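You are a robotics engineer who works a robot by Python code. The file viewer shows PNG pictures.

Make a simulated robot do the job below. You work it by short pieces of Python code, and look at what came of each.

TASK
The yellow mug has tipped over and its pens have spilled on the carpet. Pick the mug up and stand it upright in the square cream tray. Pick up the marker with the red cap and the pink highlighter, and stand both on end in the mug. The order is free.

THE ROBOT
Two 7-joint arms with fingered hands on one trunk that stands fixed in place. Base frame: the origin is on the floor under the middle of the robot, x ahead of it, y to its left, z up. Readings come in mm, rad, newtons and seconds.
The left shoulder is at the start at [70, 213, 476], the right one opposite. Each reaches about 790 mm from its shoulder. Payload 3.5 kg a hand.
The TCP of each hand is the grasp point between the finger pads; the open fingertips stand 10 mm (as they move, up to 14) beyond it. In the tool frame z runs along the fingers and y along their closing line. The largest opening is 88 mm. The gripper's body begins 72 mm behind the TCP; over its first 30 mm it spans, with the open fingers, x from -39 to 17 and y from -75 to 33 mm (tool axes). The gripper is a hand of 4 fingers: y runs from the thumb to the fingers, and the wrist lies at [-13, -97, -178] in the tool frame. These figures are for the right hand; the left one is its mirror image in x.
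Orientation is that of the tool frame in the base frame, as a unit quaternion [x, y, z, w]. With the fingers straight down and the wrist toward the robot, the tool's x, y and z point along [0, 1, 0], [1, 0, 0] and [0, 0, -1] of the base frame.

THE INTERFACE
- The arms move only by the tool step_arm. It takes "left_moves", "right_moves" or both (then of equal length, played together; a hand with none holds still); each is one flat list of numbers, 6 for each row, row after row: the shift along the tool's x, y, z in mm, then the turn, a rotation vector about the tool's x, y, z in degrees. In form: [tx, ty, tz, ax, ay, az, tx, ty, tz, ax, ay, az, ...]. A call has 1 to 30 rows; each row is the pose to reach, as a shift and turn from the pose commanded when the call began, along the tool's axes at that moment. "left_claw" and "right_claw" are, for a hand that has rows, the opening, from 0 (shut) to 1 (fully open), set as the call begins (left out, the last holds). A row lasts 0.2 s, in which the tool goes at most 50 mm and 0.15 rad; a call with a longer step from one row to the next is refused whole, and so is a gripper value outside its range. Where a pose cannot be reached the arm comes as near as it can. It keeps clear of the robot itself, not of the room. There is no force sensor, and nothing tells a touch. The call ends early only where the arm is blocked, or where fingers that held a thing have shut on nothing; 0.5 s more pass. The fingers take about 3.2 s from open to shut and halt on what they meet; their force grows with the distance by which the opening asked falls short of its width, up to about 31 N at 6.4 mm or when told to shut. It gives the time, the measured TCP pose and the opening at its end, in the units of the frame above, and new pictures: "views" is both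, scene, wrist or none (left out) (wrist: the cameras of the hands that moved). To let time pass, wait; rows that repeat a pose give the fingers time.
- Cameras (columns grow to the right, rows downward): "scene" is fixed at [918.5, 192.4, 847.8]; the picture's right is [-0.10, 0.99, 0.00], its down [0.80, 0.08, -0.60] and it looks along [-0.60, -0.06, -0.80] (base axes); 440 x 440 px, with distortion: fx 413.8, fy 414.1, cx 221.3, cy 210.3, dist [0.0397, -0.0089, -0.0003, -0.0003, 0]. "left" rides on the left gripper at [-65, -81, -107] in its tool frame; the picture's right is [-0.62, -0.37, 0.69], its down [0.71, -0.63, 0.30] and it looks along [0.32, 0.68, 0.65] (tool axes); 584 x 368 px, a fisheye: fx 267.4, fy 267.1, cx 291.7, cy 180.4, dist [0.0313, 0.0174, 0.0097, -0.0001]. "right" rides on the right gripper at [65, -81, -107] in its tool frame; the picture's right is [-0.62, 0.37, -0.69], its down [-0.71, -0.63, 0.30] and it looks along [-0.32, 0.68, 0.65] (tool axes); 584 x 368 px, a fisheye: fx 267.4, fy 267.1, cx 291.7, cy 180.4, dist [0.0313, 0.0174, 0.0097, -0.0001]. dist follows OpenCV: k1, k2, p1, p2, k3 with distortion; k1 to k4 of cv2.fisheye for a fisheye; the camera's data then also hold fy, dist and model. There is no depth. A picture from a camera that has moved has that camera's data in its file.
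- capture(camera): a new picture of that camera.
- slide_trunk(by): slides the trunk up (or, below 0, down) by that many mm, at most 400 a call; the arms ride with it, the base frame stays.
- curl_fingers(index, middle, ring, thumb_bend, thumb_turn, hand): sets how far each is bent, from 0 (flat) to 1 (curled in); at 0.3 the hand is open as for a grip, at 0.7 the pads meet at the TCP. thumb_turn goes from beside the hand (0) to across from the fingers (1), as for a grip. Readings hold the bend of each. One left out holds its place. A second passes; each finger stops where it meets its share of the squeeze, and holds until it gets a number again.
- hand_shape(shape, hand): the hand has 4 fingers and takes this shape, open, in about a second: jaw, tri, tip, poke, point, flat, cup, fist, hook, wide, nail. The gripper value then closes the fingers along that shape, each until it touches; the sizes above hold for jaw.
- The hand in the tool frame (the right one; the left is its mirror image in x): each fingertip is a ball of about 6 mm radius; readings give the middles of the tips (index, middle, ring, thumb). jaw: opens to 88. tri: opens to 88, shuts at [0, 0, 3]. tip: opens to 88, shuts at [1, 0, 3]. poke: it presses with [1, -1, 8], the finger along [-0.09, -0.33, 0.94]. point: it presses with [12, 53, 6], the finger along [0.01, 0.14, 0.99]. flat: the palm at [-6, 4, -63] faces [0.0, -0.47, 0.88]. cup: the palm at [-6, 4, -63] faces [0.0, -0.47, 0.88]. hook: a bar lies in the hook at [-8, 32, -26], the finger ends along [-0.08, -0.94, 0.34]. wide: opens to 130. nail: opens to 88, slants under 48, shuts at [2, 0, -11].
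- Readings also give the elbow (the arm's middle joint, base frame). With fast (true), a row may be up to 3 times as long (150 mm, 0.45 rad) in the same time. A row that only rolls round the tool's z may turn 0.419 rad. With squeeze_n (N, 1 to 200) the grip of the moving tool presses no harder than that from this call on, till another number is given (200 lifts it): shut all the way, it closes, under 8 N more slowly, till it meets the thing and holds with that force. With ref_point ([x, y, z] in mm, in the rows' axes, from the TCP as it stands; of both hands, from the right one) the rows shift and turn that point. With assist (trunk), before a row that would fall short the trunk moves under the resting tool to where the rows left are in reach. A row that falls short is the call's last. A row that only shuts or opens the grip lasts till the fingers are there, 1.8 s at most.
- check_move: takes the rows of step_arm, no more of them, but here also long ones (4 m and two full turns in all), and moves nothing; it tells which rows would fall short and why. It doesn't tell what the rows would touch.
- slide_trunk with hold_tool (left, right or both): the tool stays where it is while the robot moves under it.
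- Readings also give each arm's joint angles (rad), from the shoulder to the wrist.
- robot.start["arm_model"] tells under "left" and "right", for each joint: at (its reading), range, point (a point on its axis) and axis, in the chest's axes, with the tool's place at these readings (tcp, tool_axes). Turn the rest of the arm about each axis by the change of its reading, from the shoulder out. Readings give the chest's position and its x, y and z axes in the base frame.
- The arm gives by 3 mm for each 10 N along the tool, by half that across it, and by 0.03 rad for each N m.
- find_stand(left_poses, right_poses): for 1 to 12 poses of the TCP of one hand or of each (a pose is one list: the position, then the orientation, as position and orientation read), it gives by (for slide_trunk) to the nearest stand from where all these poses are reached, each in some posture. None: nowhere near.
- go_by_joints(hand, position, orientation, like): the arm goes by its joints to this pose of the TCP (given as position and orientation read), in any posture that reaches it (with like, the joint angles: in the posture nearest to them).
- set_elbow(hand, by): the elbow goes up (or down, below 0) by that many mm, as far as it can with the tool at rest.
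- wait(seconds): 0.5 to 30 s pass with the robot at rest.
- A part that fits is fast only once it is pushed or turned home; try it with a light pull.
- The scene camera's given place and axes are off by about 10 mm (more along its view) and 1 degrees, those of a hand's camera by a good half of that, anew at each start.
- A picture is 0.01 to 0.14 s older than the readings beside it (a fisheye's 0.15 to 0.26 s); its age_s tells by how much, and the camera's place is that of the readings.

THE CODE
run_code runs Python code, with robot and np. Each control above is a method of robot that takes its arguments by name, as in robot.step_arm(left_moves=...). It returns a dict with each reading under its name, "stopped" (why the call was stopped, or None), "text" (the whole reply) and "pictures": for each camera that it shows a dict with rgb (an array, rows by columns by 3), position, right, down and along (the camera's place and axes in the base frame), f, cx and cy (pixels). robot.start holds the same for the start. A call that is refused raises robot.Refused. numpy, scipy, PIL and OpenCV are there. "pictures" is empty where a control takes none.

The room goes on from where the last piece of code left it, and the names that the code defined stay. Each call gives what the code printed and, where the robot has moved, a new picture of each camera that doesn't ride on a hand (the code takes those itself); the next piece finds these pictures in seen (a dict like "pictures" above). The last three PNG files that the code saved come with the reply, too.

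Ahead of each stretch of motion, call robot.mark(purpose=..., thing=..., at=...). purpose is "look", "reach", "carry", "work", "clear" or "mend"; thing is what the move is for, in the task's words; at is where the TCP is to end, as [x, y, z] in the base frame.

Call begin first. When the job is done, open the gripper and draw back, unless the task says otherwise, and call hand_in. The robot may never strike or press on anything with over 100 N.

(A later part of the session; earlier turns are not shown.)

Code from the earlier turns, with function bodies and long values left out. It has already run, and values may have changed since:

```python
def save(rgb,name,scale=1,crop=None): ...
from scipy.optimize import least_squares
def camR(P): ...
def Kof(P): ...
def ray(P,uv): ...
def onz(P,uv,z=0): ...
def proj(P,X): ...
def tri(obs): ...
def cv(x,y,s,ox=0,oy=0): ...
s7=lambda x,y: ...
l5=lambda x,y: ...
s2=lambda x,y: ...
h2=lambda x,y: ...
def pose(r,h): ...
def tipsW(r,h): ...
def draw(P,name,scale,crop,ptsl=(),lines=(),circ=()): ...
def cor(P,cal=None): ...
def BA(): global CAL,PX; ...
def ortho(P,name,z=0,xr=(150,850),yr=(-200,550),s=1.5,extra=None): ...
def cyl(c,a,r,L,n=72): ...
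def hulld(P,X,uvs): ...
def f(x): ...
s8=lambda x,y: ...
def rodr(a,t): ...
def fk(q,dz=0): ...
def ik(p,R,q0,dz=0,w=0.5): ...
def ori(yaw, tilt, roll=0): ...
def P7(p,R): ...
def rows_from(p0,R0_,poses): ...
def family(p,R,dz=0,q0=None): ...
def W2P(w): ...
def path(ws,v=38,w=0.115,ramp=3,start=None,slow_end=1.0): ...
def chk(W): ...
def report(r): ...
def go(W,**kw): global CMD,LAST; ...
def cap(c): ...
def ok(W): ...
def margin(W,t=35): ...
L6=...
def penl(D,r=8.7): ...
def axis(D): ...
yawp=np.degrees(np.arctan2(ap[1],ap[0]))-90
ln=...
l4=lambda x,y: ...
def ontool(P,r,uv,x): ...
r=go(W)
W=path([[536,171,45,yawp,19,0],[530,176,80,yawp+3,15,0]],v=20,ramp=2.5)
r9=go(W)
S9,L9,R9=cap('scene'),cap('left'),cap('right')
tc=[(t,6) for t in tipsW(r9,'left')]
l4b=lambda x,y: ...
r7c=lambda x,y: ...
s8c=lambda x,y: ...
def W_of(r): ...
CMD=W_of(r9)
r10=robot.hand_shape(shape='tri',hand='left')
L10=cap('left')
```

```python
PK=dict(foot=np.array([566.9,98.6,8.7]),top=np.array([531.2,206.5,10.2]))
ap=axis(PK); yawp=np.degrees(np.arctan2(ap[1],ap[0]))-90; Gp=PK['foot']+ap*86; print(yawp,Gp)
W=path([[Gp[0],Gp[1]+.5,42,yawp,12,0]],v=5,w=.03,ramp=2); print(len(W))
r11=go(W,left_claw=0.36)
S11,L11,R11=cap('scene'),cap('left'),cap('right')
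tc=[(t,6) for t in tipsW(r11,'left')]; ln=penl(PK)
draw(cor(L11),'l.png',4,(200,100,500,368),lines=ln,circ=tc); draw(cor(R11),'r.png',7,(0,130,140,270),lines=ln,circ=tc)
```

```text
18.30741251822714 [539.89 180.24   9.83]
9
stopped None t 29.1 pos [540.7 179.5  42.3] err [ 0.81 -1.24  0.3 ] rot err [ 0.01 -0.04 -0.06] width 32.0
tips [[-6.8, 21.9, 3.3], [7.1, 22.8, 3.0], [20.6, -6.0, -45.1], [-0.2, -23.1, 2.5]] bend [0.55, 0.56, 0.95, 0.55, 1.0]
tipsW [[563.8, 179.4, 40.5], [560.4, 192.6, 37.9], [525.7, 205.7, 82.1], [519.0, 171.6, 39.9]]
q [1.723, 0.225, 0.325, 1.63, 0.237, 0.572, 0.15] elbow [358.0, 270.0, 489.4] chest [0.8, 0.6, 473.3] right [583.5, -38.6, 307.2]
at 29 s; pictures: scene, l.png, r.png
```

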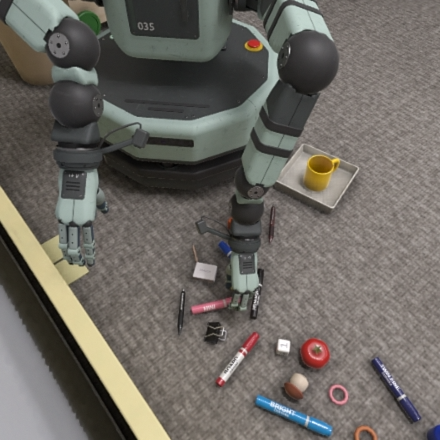

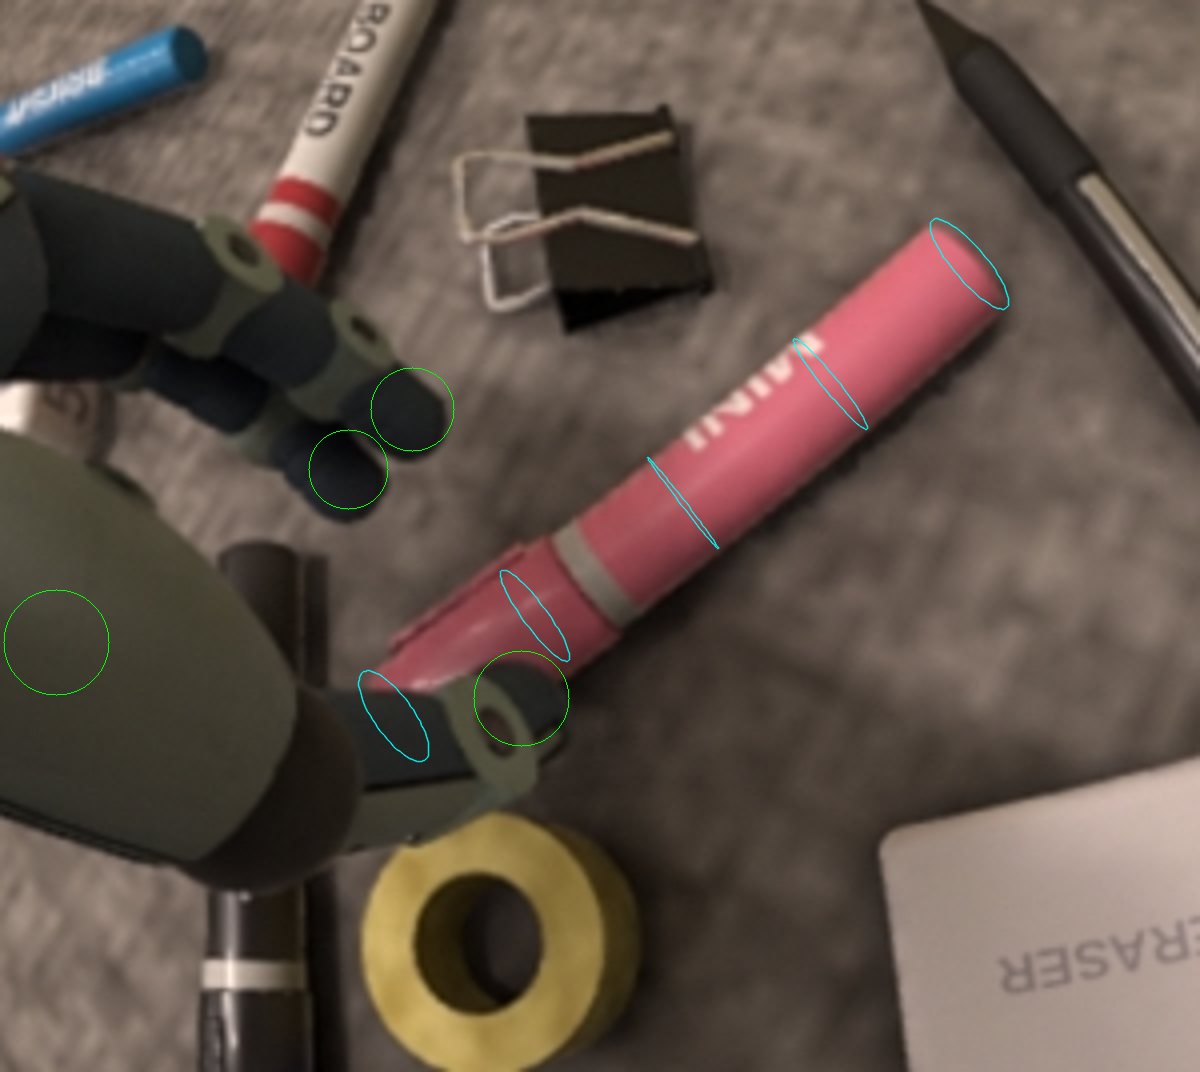

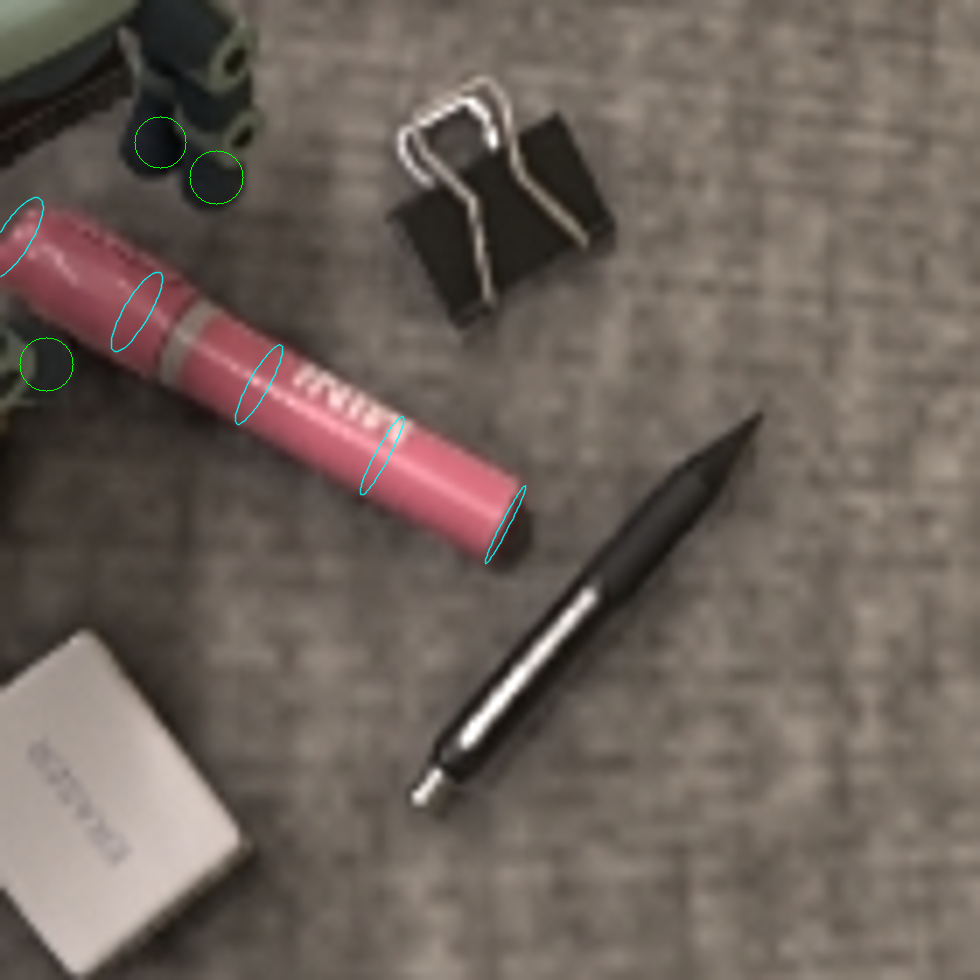

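```python
W=path([[Gp[0]-.3,Gp[1],11.2,yawp,12,0]],v=13,ramp=2,slow_end=1.5); print(W[:,2])
r=go(W)
if not r['stopped'] and abs(r['left_position'][2]-11.2)<2:
    r12=go([CMD]*2,left_claw=0.0,squeeze_n=6)
    S12,L12,R12=cap('scene'),cap('left'),cap('right')
    tc=[(t,6) for t in tipsW(r12,'left')]
    draw(cor(L12),'l.png',4,(200,100,500,368),lines=ln,circ=tc); draw(cor(R12),'r.png',7,(0,130,140,270),lines=ln,circ=tc)
```

```text
[35.84 23.52 15.31 11.2 ]
stopped None t 30.3 pos [539.4 180.6  10.7] err [-0.19  0.36 -0.5 ] rot err [-0.07 -0.15 -0.12] width 32.0
tips [[-6.8, 21.9, 3.3], [7.0, 20.9, 3.0], [20.6, -6.0, -45.1], [-0.2, -23.1, 2.5]] bend [0.55, 0.56, 0.95, 0.55, 1.0]
tipsW [[562.5, 180.5, 8.9], [557.3, 193.0, 6.3], [524.4, 206.8, 50.5], [517.7, 172.7, 8.2]]
q [1.625, 0.204, 0.316, 1.529, 0.201, 0.574, 0.138] elbow [358.8, 266.4, 464.3] chest [0.7, 0.6, 473.4] right [583.4, -38.6, 307.4]
stopped None t 32.2 pos [540.9 179.6  12. ] err [ 1.31 -0.64  0.8 ] rot err [-0.06 -0.15 -0.21] width 14.0
tips [[-7.6, 10.6, 4.8], [8.0, 12.5, 2.8], [20.4, -6.0, -51.3], [-0.5, -15.9, 1.3]] bend [0.65, 0.65, 0.99, 0.61, 1.0]
tipsW [[553.6, 174.9, 8.9], [550.5, 190.4, 7.6], [525.6, 206.9, 57.9], [526.0, 173.9, 10.8]]
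q [1.625, 0.204, 0.316, 1.531, 0.199, 0.574, 0.138] elbow [361.8, 264.1, 461.5] chest [0.6, 0.6, 473.3] right [583.4, -38.7, 307.3]
at 32 s; pictures: scene, l.png, r.png
```

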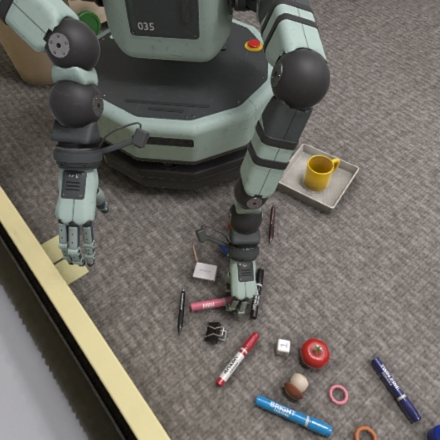

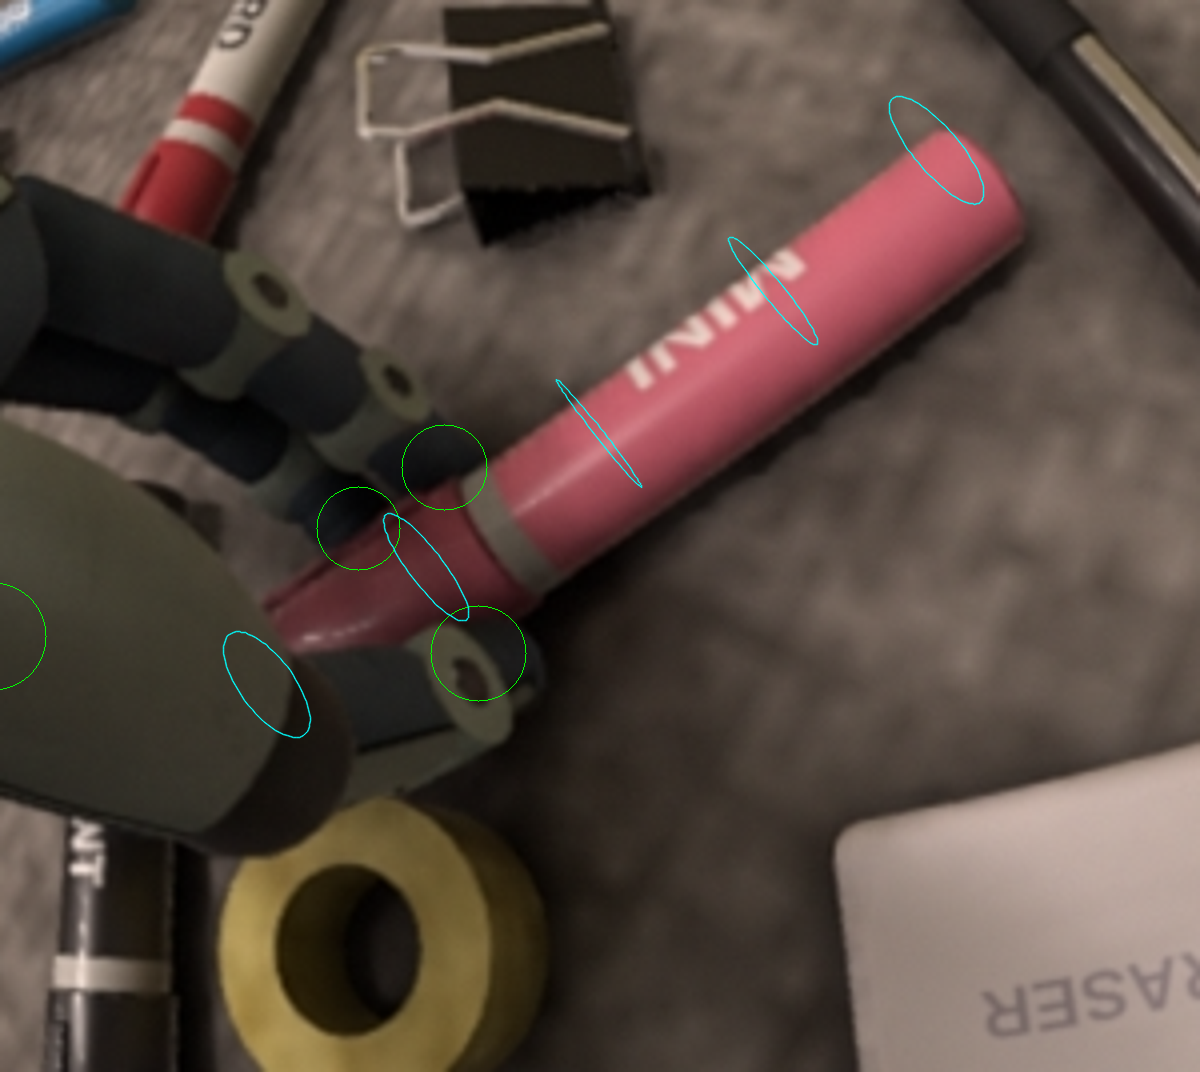

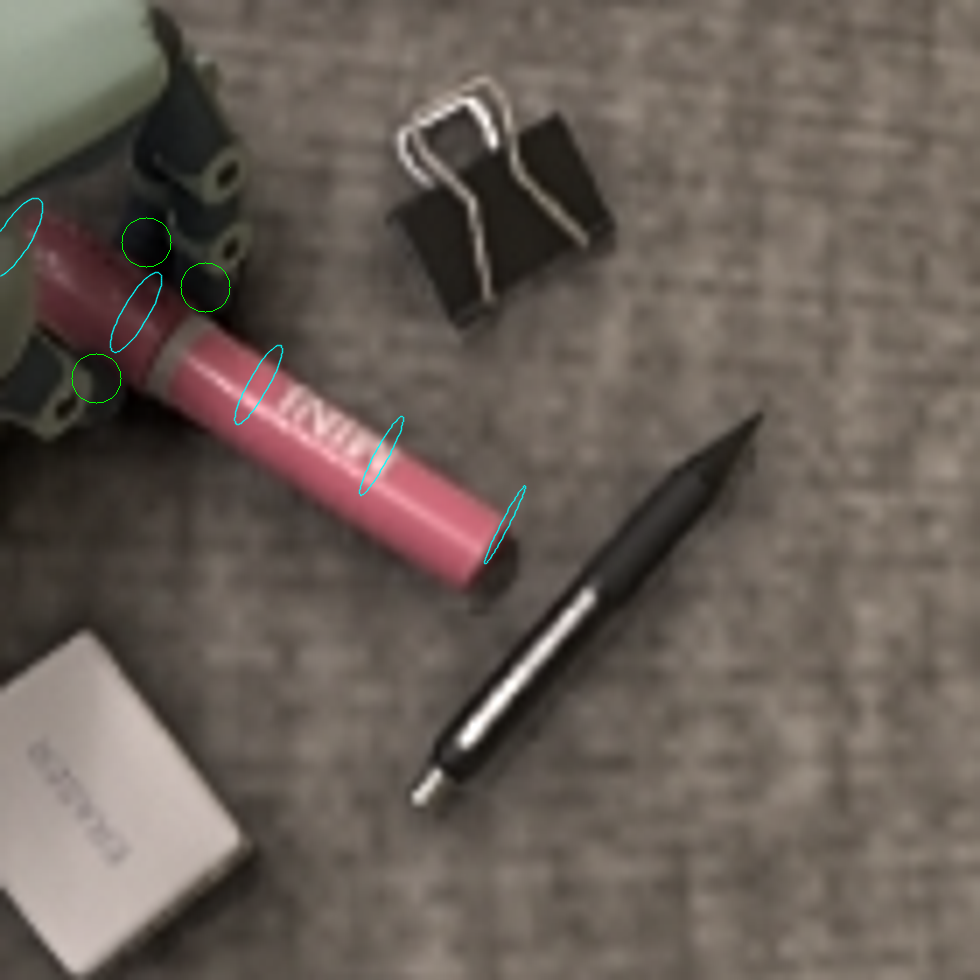

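```python
robot.mark(purpose='carry',thing='pink highlighter',at=[160.,385.,96.])
W=[np.r_[CMD[:2],z,CMD[3:]] for z in (16,24,33,43,52)]
r13=go(W)
S13,L13,R13=cap('scene'),cap('left'),cap('right')
tc=[(t,6) for t in tipsW(r13,'left')]
draw(cor(L13),'l.png',4,(200,100,500,368),circ=tc); draw(cor(R13),'r.png',7,(0,130,140,270),circ=tc); draw(cor(S13),'s.png',8,(160,220,290,350),circ=tc)
```

```text
stopped None t 33.6 pos [539.1 180.7  51.5] err [-0.49  0.46 -0.5 ] rot err [-0.09  0.02 -0.07] width 13.6
tips [[-7.6, 10.6, 4.8], [8.0, 12.5, 2.8], [21.1, -3.9, -55.3], [-0.5, -15.9, 1.3]] bend [0.65, 0.65, 1.0, 0.62, 1.0]
tipsW [[551.8, 176.0, 48.4], [548.7, 191.5, 47.1], [525.4, 210.1, 101.2], [524.2, 175.0, 50.3]]
q [1.756, 0.23, 0.325, 1.66, 0.248, 0.571, 0.159] elbow [360.0, 271.0, 500.4] chest [0.8, 0.6, 473.3] right [583.5, -38.6, 307.3]
at 34 s; pictures: scene, l.png, r.png, s.png
```

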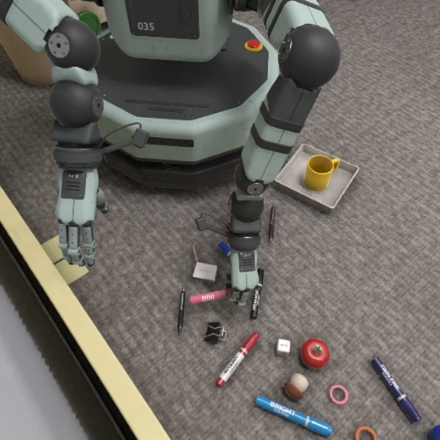

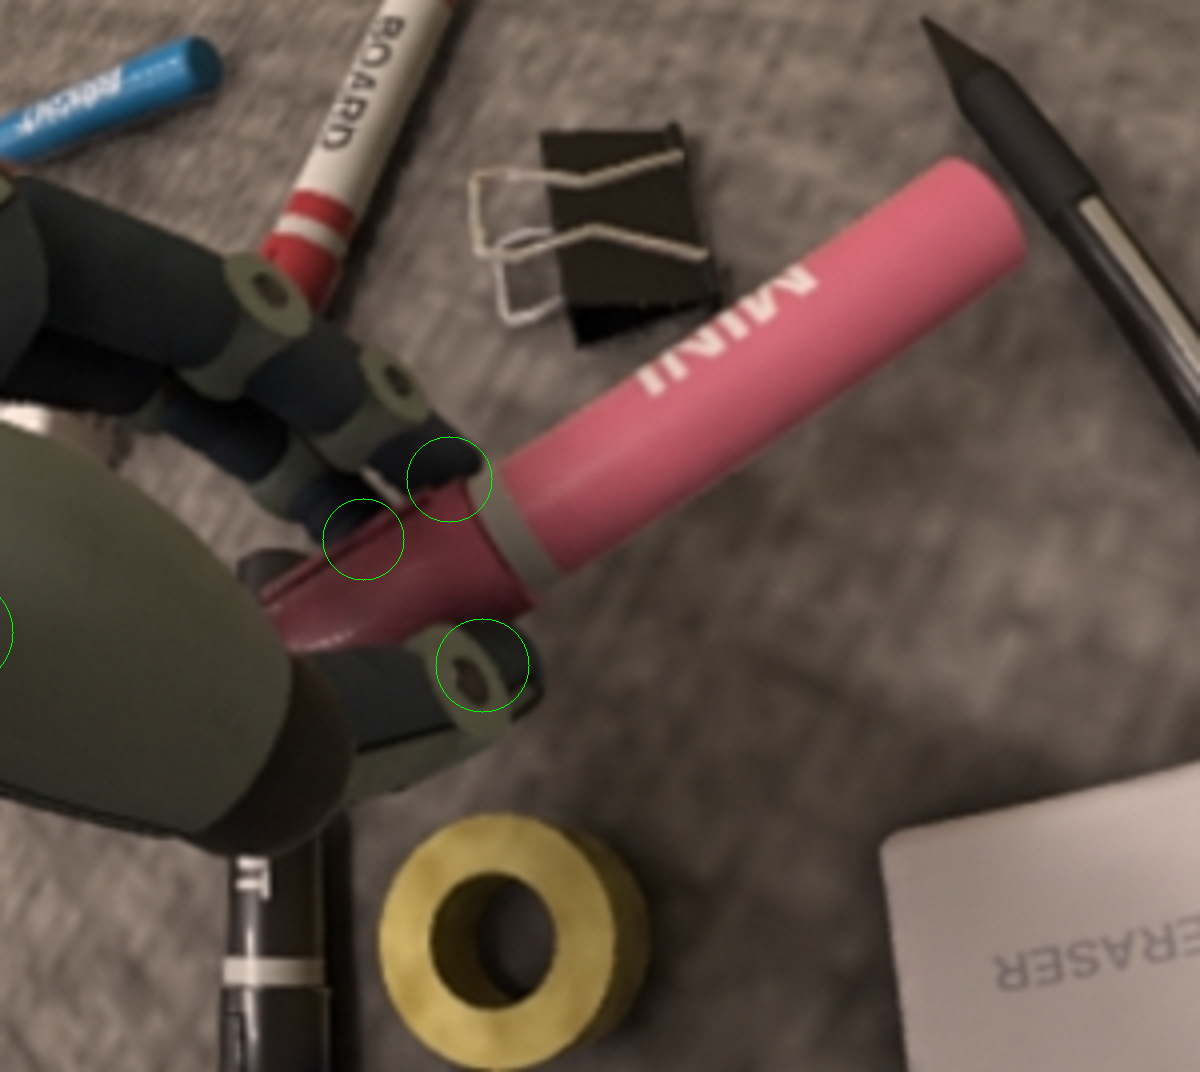

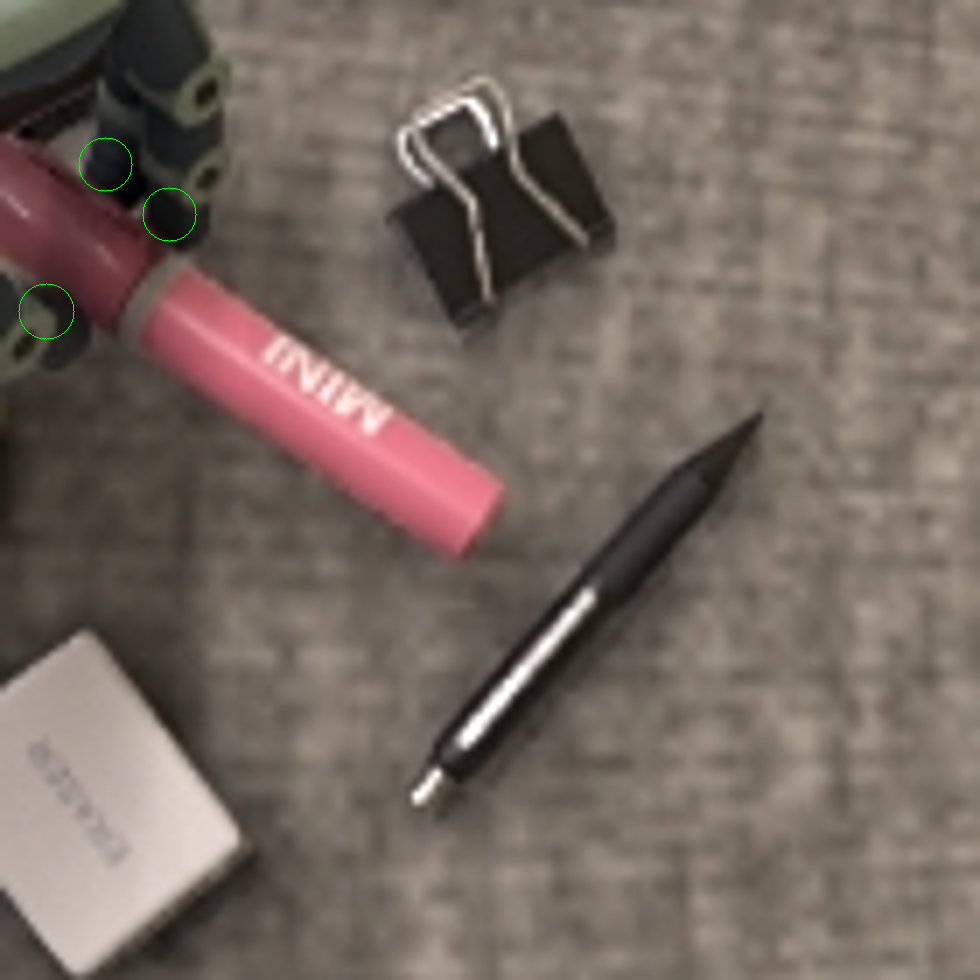

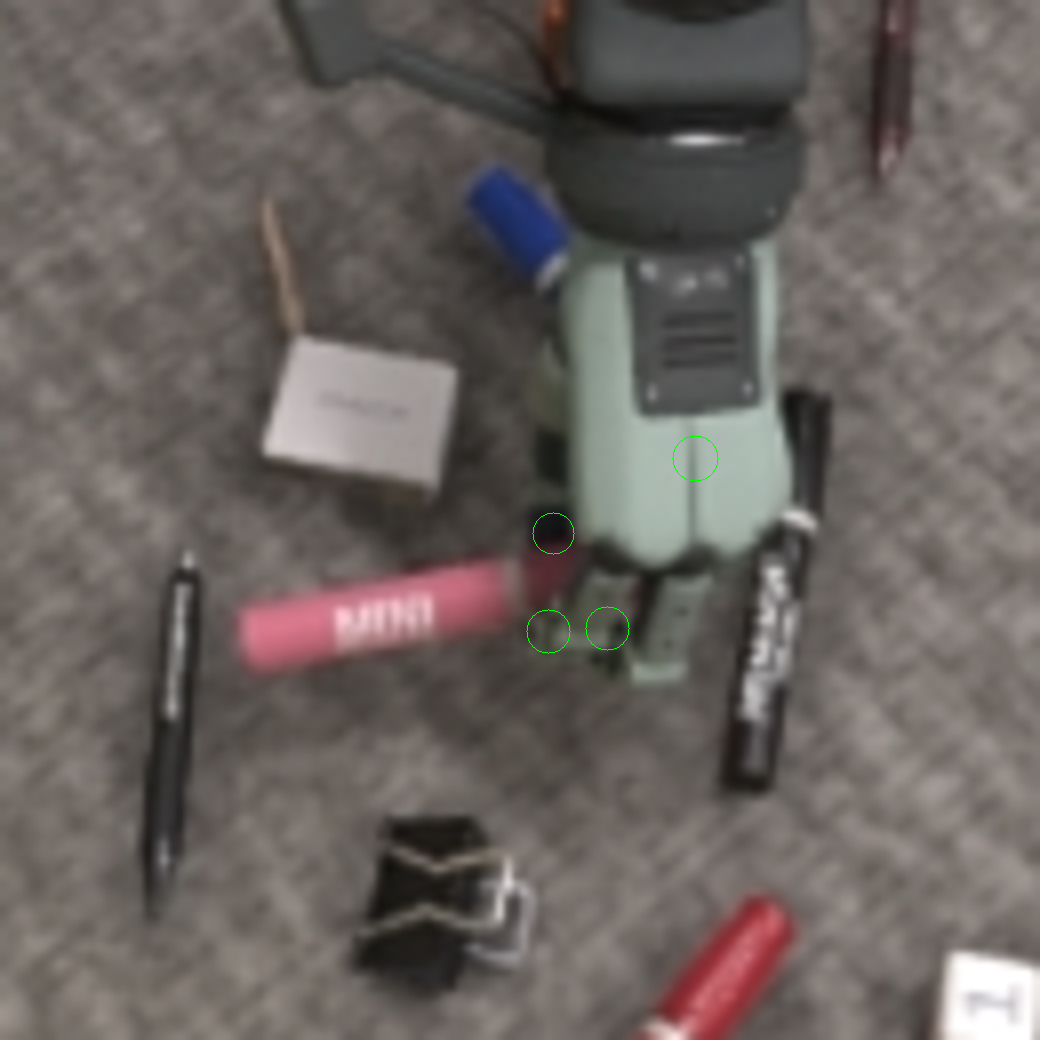

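```python
r7d=lambda x,y:cv(x,y,7,0,130)
def fitpen(sil,foot0,a0,r0,Lb):
    def mk(x):
        a=np.array([np.cos(x[3])*np.cos(x[4]),np.sin(x[3])*np.cos(x[4]),np.sin(x[4])]); return a
    def f(x):
        a=mk(x); X=np.vstack([cyl(x[:3]+a*s,a,x[5],0)[0] for s in np.linspace(0,Lb,6)])
        return np.r_[np.concatenate([np.array(hulld(P,X,u))*np.linalg.norm(x[:3]-P['position'])/P['f'] for P,u in sil]),(x[5]-r0)/.3]
    s=least_squares(f,np.r_[foot0,np.arctan2(a0[1],a0[0]),np.arcsin(a0[2]),r0],jac=lambda x:np.array([(f(x+d)-f(x-d))/(2*d.sum()) for d in np.diag([.2,.2,.2,.003,.003,.1])]).T)
    print('fit',s.x,s.fun); return s.x[:3],mk(s.x)
F,A=fitpen([(L13,[l4b(*u) for u in[(520,456),(720,318),(915,179),(995,183),(1020,225),(1000,283),(800,425),(580,565)]]),
 (R13,[r7d(*u) for u in[(220,287),(470,461),(487,527),(430,541),(170,367)]]),
 (S13,[s8c(*u) for u in[(270,603),(480,565),(241,643),(280,668),(490,630)]])],[561,99,48],axis(PK),8.7,70)
p13,Rr13=pose(r13,'left'); F_t=Rr13.inv().apply(F-p13); A_t=Rr13.inv().apply(A); print('tool',F_t,A_t,F_t+A_t*85)
draw(cor(L6),'l.png',8,(340,190,480,330)); draw(cor(S13),'s.png',12,(285,135,365,215))
```

```text
fit [559.45  95.84  42.1    1.83   0.07   8.49] [-0.46 -0.26 -0.6   0.43  0.87  0.38  0.76  0.58  0.95  1.44 -0.32 -0.35 -0.32  0.05  0.1  -0.39 -0.11 -0.22 -0.69]
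tool [-83.07  -7.22  27.39] [ 0.96  0.06 -0.28] [-1.51 -2.28  3.98]
at 34 s; pictures: l.png, s.png
```

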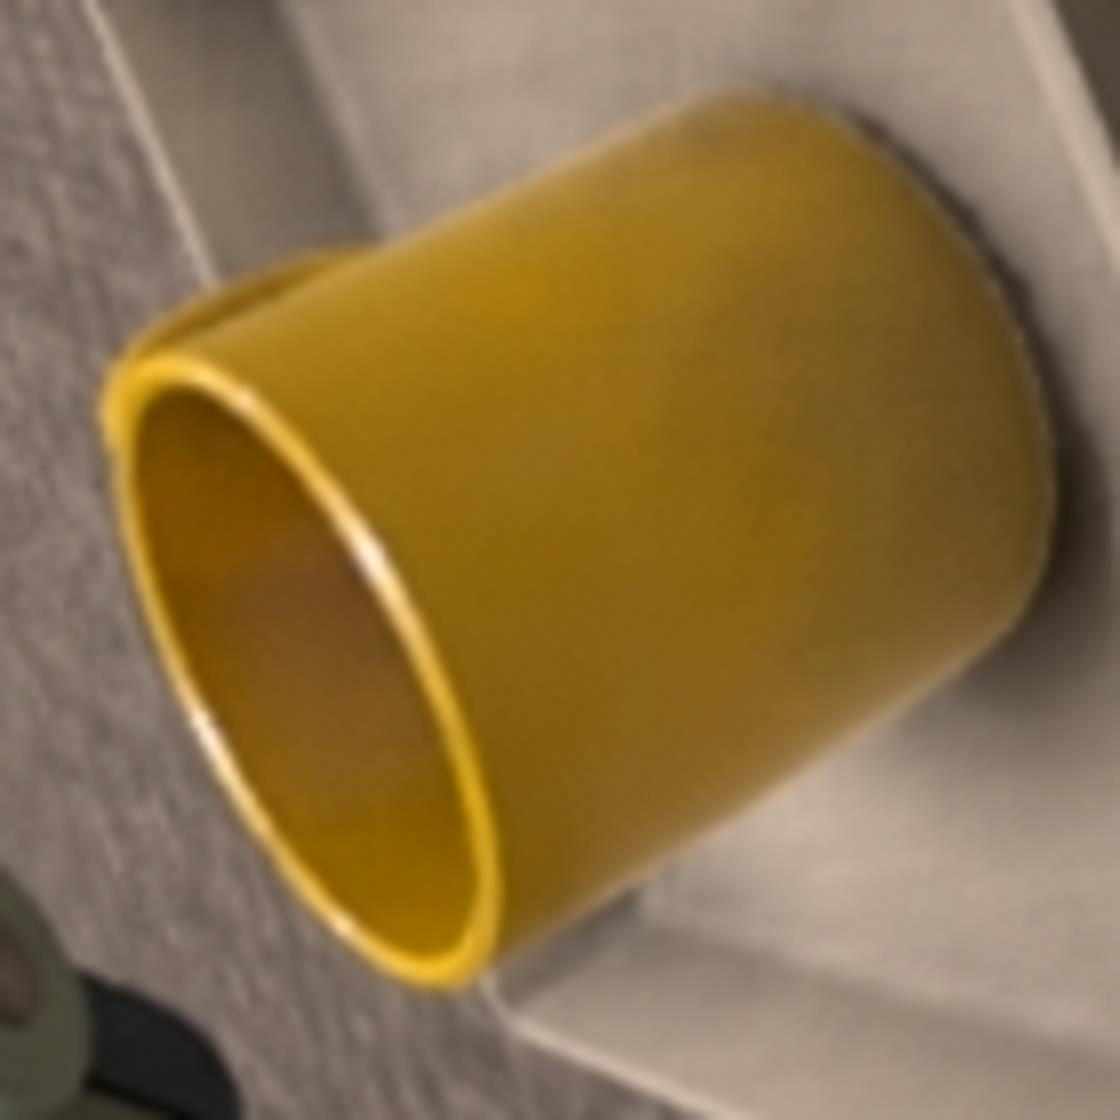

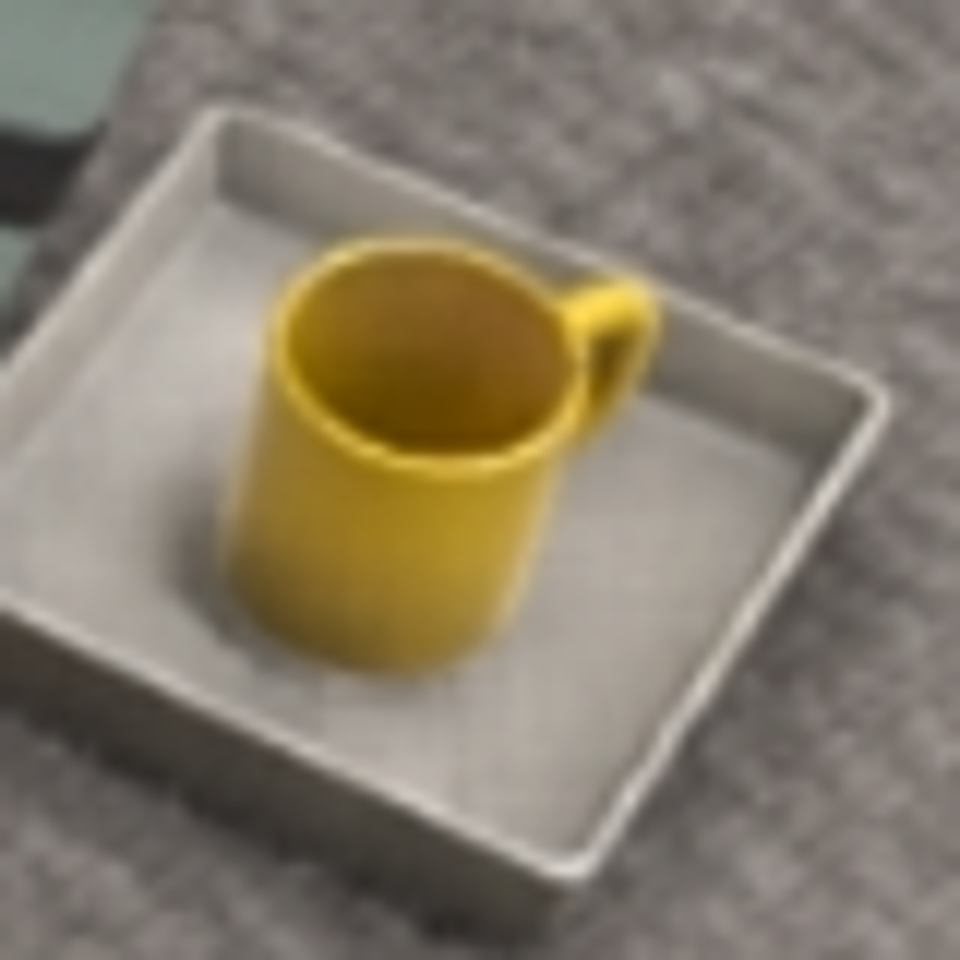

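```python
rimobs=[(L6,[cv(*u,8,340,190) for u in[(170,368),(243,398),(370,555),(470,780),(489,900),(435,972),(343,928),(203,722),(125,480)]],1.),
(S13,[cv(*u,12,285,135) for u in[(282,335),(320,268),(400,243),(500,267),(578,360),(545,440),(450,467),(340,432)]],.6)]
def fitrim(obs):
    def f(x): return np.r_[np.concatenate([w*(np.linalg.norm(onz(cor(P),u,x[2])[:,:2]-x[:2],axis=1)-x[3]) for P,u,w in obs]),(x[3]-32.5)*2]
    s=least_squares(f,[166,385,77,32]); print('rim',s.x,s.fun); return s.x
RIM=fitrim(rimobs); MC=RIM[:2]
def pen_pose(foot,adir,F_t,A_t,yaw):
    s=least_squares(lambda a:ori(yaw,a[0],a[1]).apply(A_t)-adir,[-60,0]); R=ori(yaw,*s.x)
    return np.r_[np.array(foot)-R.apply(F_t),yaw,s.x]
YAW=88; lat=np.array([np.cos(np.radians(YAW)),np.sin(np.radians(YAW)),0]); near=np.array([lat[1],-lat[0],0]); up=np.array([0,0,1.])
lam=np.radians(14); ad=up*np.cos(lam)-near*np.sin(lam); foot=np.r_[MC,13]+near*6-lat*4
Wend=pen_pose(foot,ad,F_t,A_t,YAW); Wpre=pen_pose(foot+ad*82,ad,F_t,A_t,YAW); print(Wpre,Wend)
W=path([[510,200,115,24,4,0],[390,290,175,50,-24,0],[240,362,200,77,-50,Wpre[5]],Wpre],v=32,w=.1)
print(len(W),np.array([W2P(w)[0]+W2P(w)[1].apply(F_t) for w in W]).round()); t=chk(list(W)+[Wend]); print(t)
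```

```text
rim [168.82 383.02  77.19  32.3 ] [ 0.3   0.46 -0.43 -0.45  0.06 -0.42  0.47 -0.44 -0.13 -0.15  0.25  0.42 -0.35 -0.75 -0.1   0.26  0.04 -0.4 ]
[137.07 382.21 178.47  88.   -59.96  -3.43] [156.89 381.52  98.9   88.   -59.96  -3.43]
21 [[557.  98.  51.]
 [552. 104.  67.]
 [542. 115.  89.]
 [529. 131. 100.]
 [515. 149. 106.]
 [501. 167. 110.]
 [487. 187. 113.]
 [471. 206. 115.]
 [453. 225. 115.]
 [434. 243. 116.]
 [414. 261. 117.]
 [393. 279. 118.]
 [371. 297. 119.]
 [347. 314. 120.]
 [321. 330. 120.]
 [292. 344. 119.]
 [258. 357. 117.]
 [223. 366. 111.]
 [189. 374. 102.]
 [166. 378.  96.]
 [155. 380.  93.]]
every row is in reach
left fingertips at the last pose, as now bent (base frame): [[158.0, 392.0, 92.0], [151.0, 393.0, 105.0], [194.0, 373.0, 144.0], [155.0, 365.0, 97.0]]
at 34 s; pictures: scene
```

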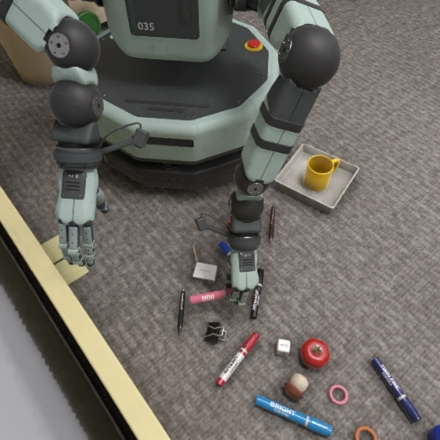

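```python
robot.mark(purpose='carry',thing='pink highlighter',at=[float(v) for v in Wend[:3]])
r14=go(W)
S14,L14=cap('scene'),cap('left')
def inhand(r,F_t,A_t,L=113,rad=8.6):
    p,R=pose(r,'left'); F=p+R.apply(F_t); A=R.apply(A_t); print('foot',F,'axis',A); return penl(dict(foot=F,top=F+A*L),rad)
mugl=cyl([*MC,40.6],up,32.3,73.2)
ln=inhand(r14,F_t,A_t)+mugl
draw(cor(L14),'l.png',3.5,(230,50,560,330),lines=ln); draw(cor(S14),'s.png',7,(250,80,390,220),lines=ln)
```

```text
stopped None t 38.3 pos [138.5 382.8 178.6] err [1.43 0.59 0.13] rot err [ 0.24 -0.   -0.12] width 12.3
tips [[-7.2, 10.1, 3.9], [6.5, 11.7, 4.5], [21.1, -3.9, -55.3], [0.2, -16.2, 3.5]] bend [0.65, 0.64, 1.0, 0.62, 1.0]
tipsW [[139.1, 393.4, 171.1], [131.8, 394.5, 182.7], [175.5, 374.6, 224.2], [134.8, 366.9, 176.0]]
q [1.857, 0.199, 0.134, 2.26, 1.087, -0.443, 1.089] elbow [356.5, 268.9, 530.1] chest [1.1, 0.6, 472.7] right [583.4, -38.6, 307.3]
foot [156.28 380.42  92.69] axis [-0.24  0.    0.97]
at 38 s; pictures: scene, l.png, s.png
```

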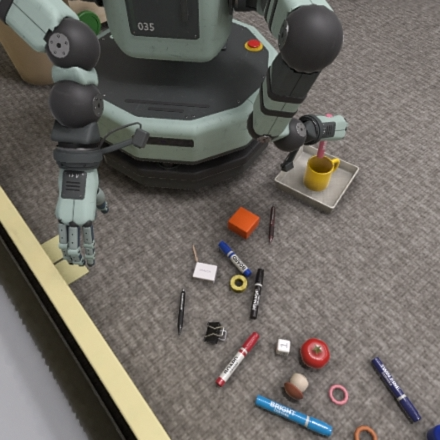

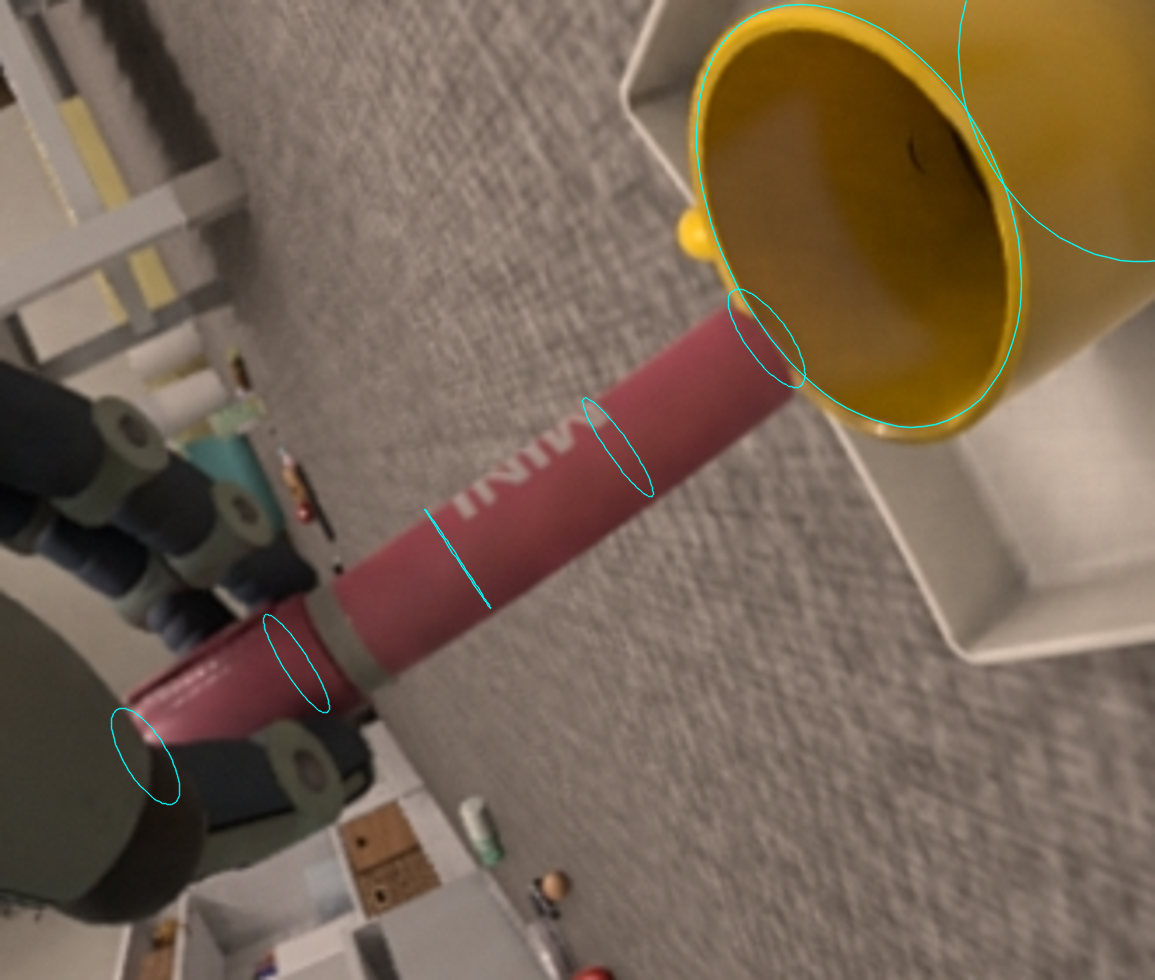

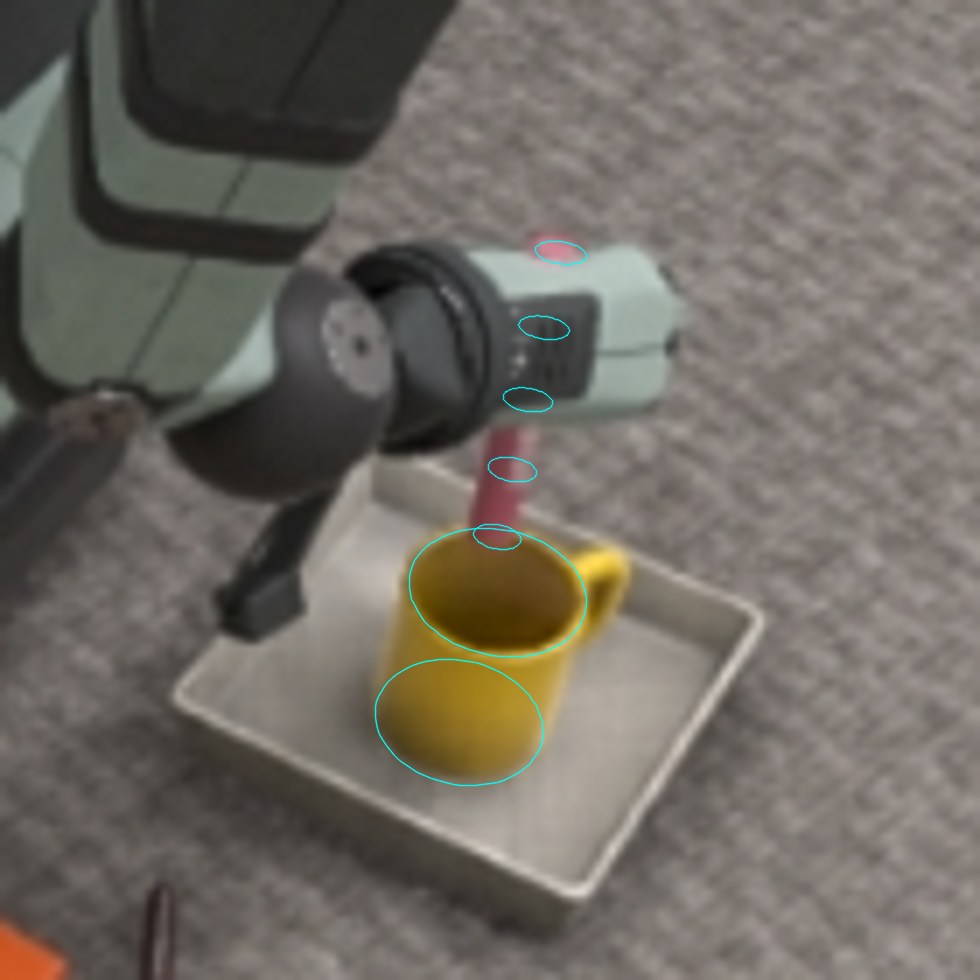

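```python
for z in (4,8,12,16): print(z,np.linalg.norm(onz(cor(L14),cv(964,160,3.5,230,50),z)[:2]-MC))
W=path([Wend],v=20,ramp=2,slow_end=2); print(W[:,2])
r15=go(W)
S15,L15=cap('scene'),cap('left')
ln=inhand(r15,F_t,A_t)+mugl
draw(cor(L15),'l.png',3.5,(230,70,560,350),lines=ln); draw(cor(S15),'s.png',7,(250,80,390,220),lines=ln)
```

```text
4 38.24051147460228
8 34.62345334551293
12 31.00639548604488
16 27.389338003017233
[170.51 154.6  138.69 122.77 110.84 102.88  98.9 ]
stopped None t 40.2 pos [157.3 382.2 100.5] err [0.41 0.68 1.6 ] rot err [ 0.24 -0.   -0.12] width 12.2
tips [[-7.2, 10.1, 3.9], [6.5, 11.7, 4.5], [21.1, -3.9, -55.3], [0.2, -16.2, 3.5]] bend [0.65, 0.64, 1.0, 0.62, 1.0]
tipsW [[157.9, 392.8, 93.0], [150.6, 393.9, 104.6], [194.3, 374.0, 146.1], [153.6, 366.3, 97.9]]
q [1.597, 0.14, 0.124, 1.939, 1.054, -0.466, 1.026] elbow [362.5, 248.8, 451.8] chest [1.1, 0.6, 472.7] right [583.4, -38.6, 307.3]
foot [175.08 379.82  14.59] axis [-0.24  0.    0.97]
at 40 s; pictures: scene, l.png, s.png
```

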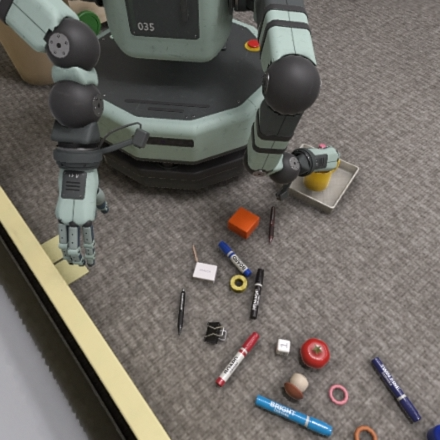

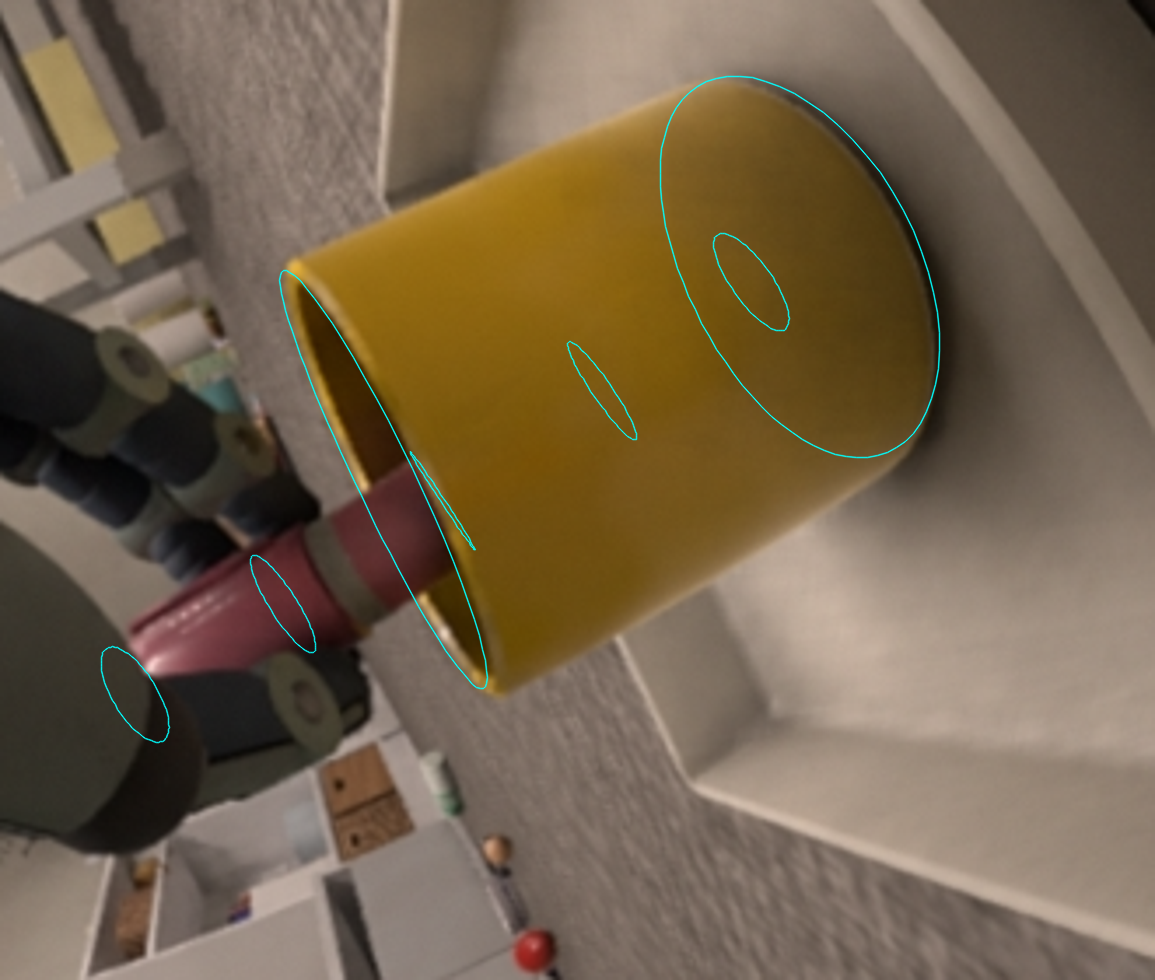

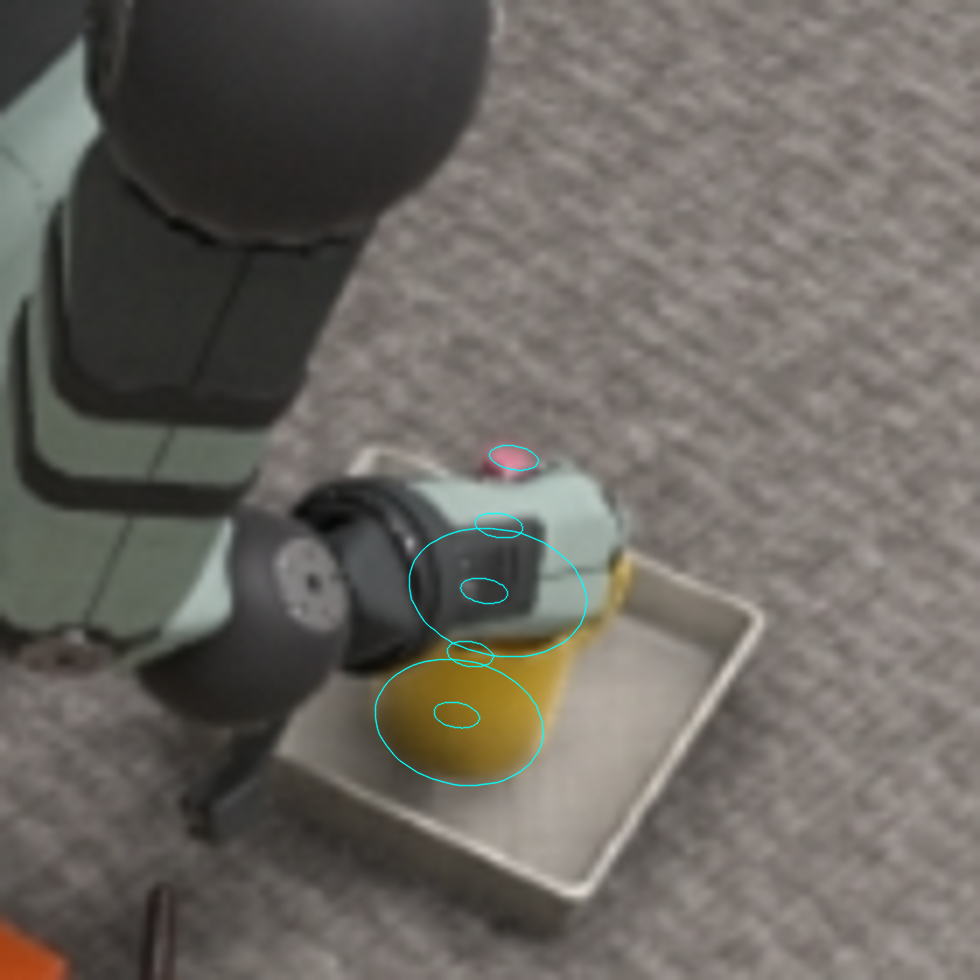

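```python
zt=W2P(CMD)[1].apply([0,0,1]); p=CMD[:3].copy()
W=[CMD.copy()]+list(path([[*(p-zt*30),*CMD[3:]],[*(p-zt*75+[0,0,12]),82,-53,-3]],v=28,ramp=2)); t=chk(W); print(len(W),t)
if t.startswith('every'):
    robot.mark(purpose='clear',thing='pink highlighter',at=[float(v) for v in W[-1][:3]])
    r16=go(W,left_claw=0.38)
    S16,L16=cap('scene'),cap('left')
    draw(cor(L16),'l.png',6,(310,170,490,350),lines=mugl); draw(cor(S16),'s.png',7,(250,80,390,220),lines=mugl)
```

```text
6 every row is in reach
left fingertips at the last pose, as now bent (base frame): [[225.0, 386.0, 140.0], [217.0, 389.0, 152.0], [252.0, 365.0, 198.0], [218.0, 361.0, 146.0]]
stopped None t 42.9 pos [222.5 376.8 148.6] err [ 0.8  -0.21  0.22] rot err [-0.28 -0.15 -0.16] width 33.1
tips [[-7.1, 22.1, 3.1], [7.0, 21.9, 3.6], [20.4, -5.8, -46.2], [0.6, -23.5, 3.9]] bend [0.55, 0.55, 0.95, 0.56, 1.0]
tipsW [[227.5, 398.8, 142.1], [218.6, 399.3, 153.0], [245.6, 365.5, 192.4], [215.8, 354.1, 145.6]]
q [1.841, 0.106, 0.162, 2.039, 1.112, -0.44, 0.967] elbow [358.4, 241.2, 523.4] chest [2.8, -0.6, 474.5] right [583.4, -38.6, 307.2]
at 43 s; pictures: scene, l.png, s.png
```

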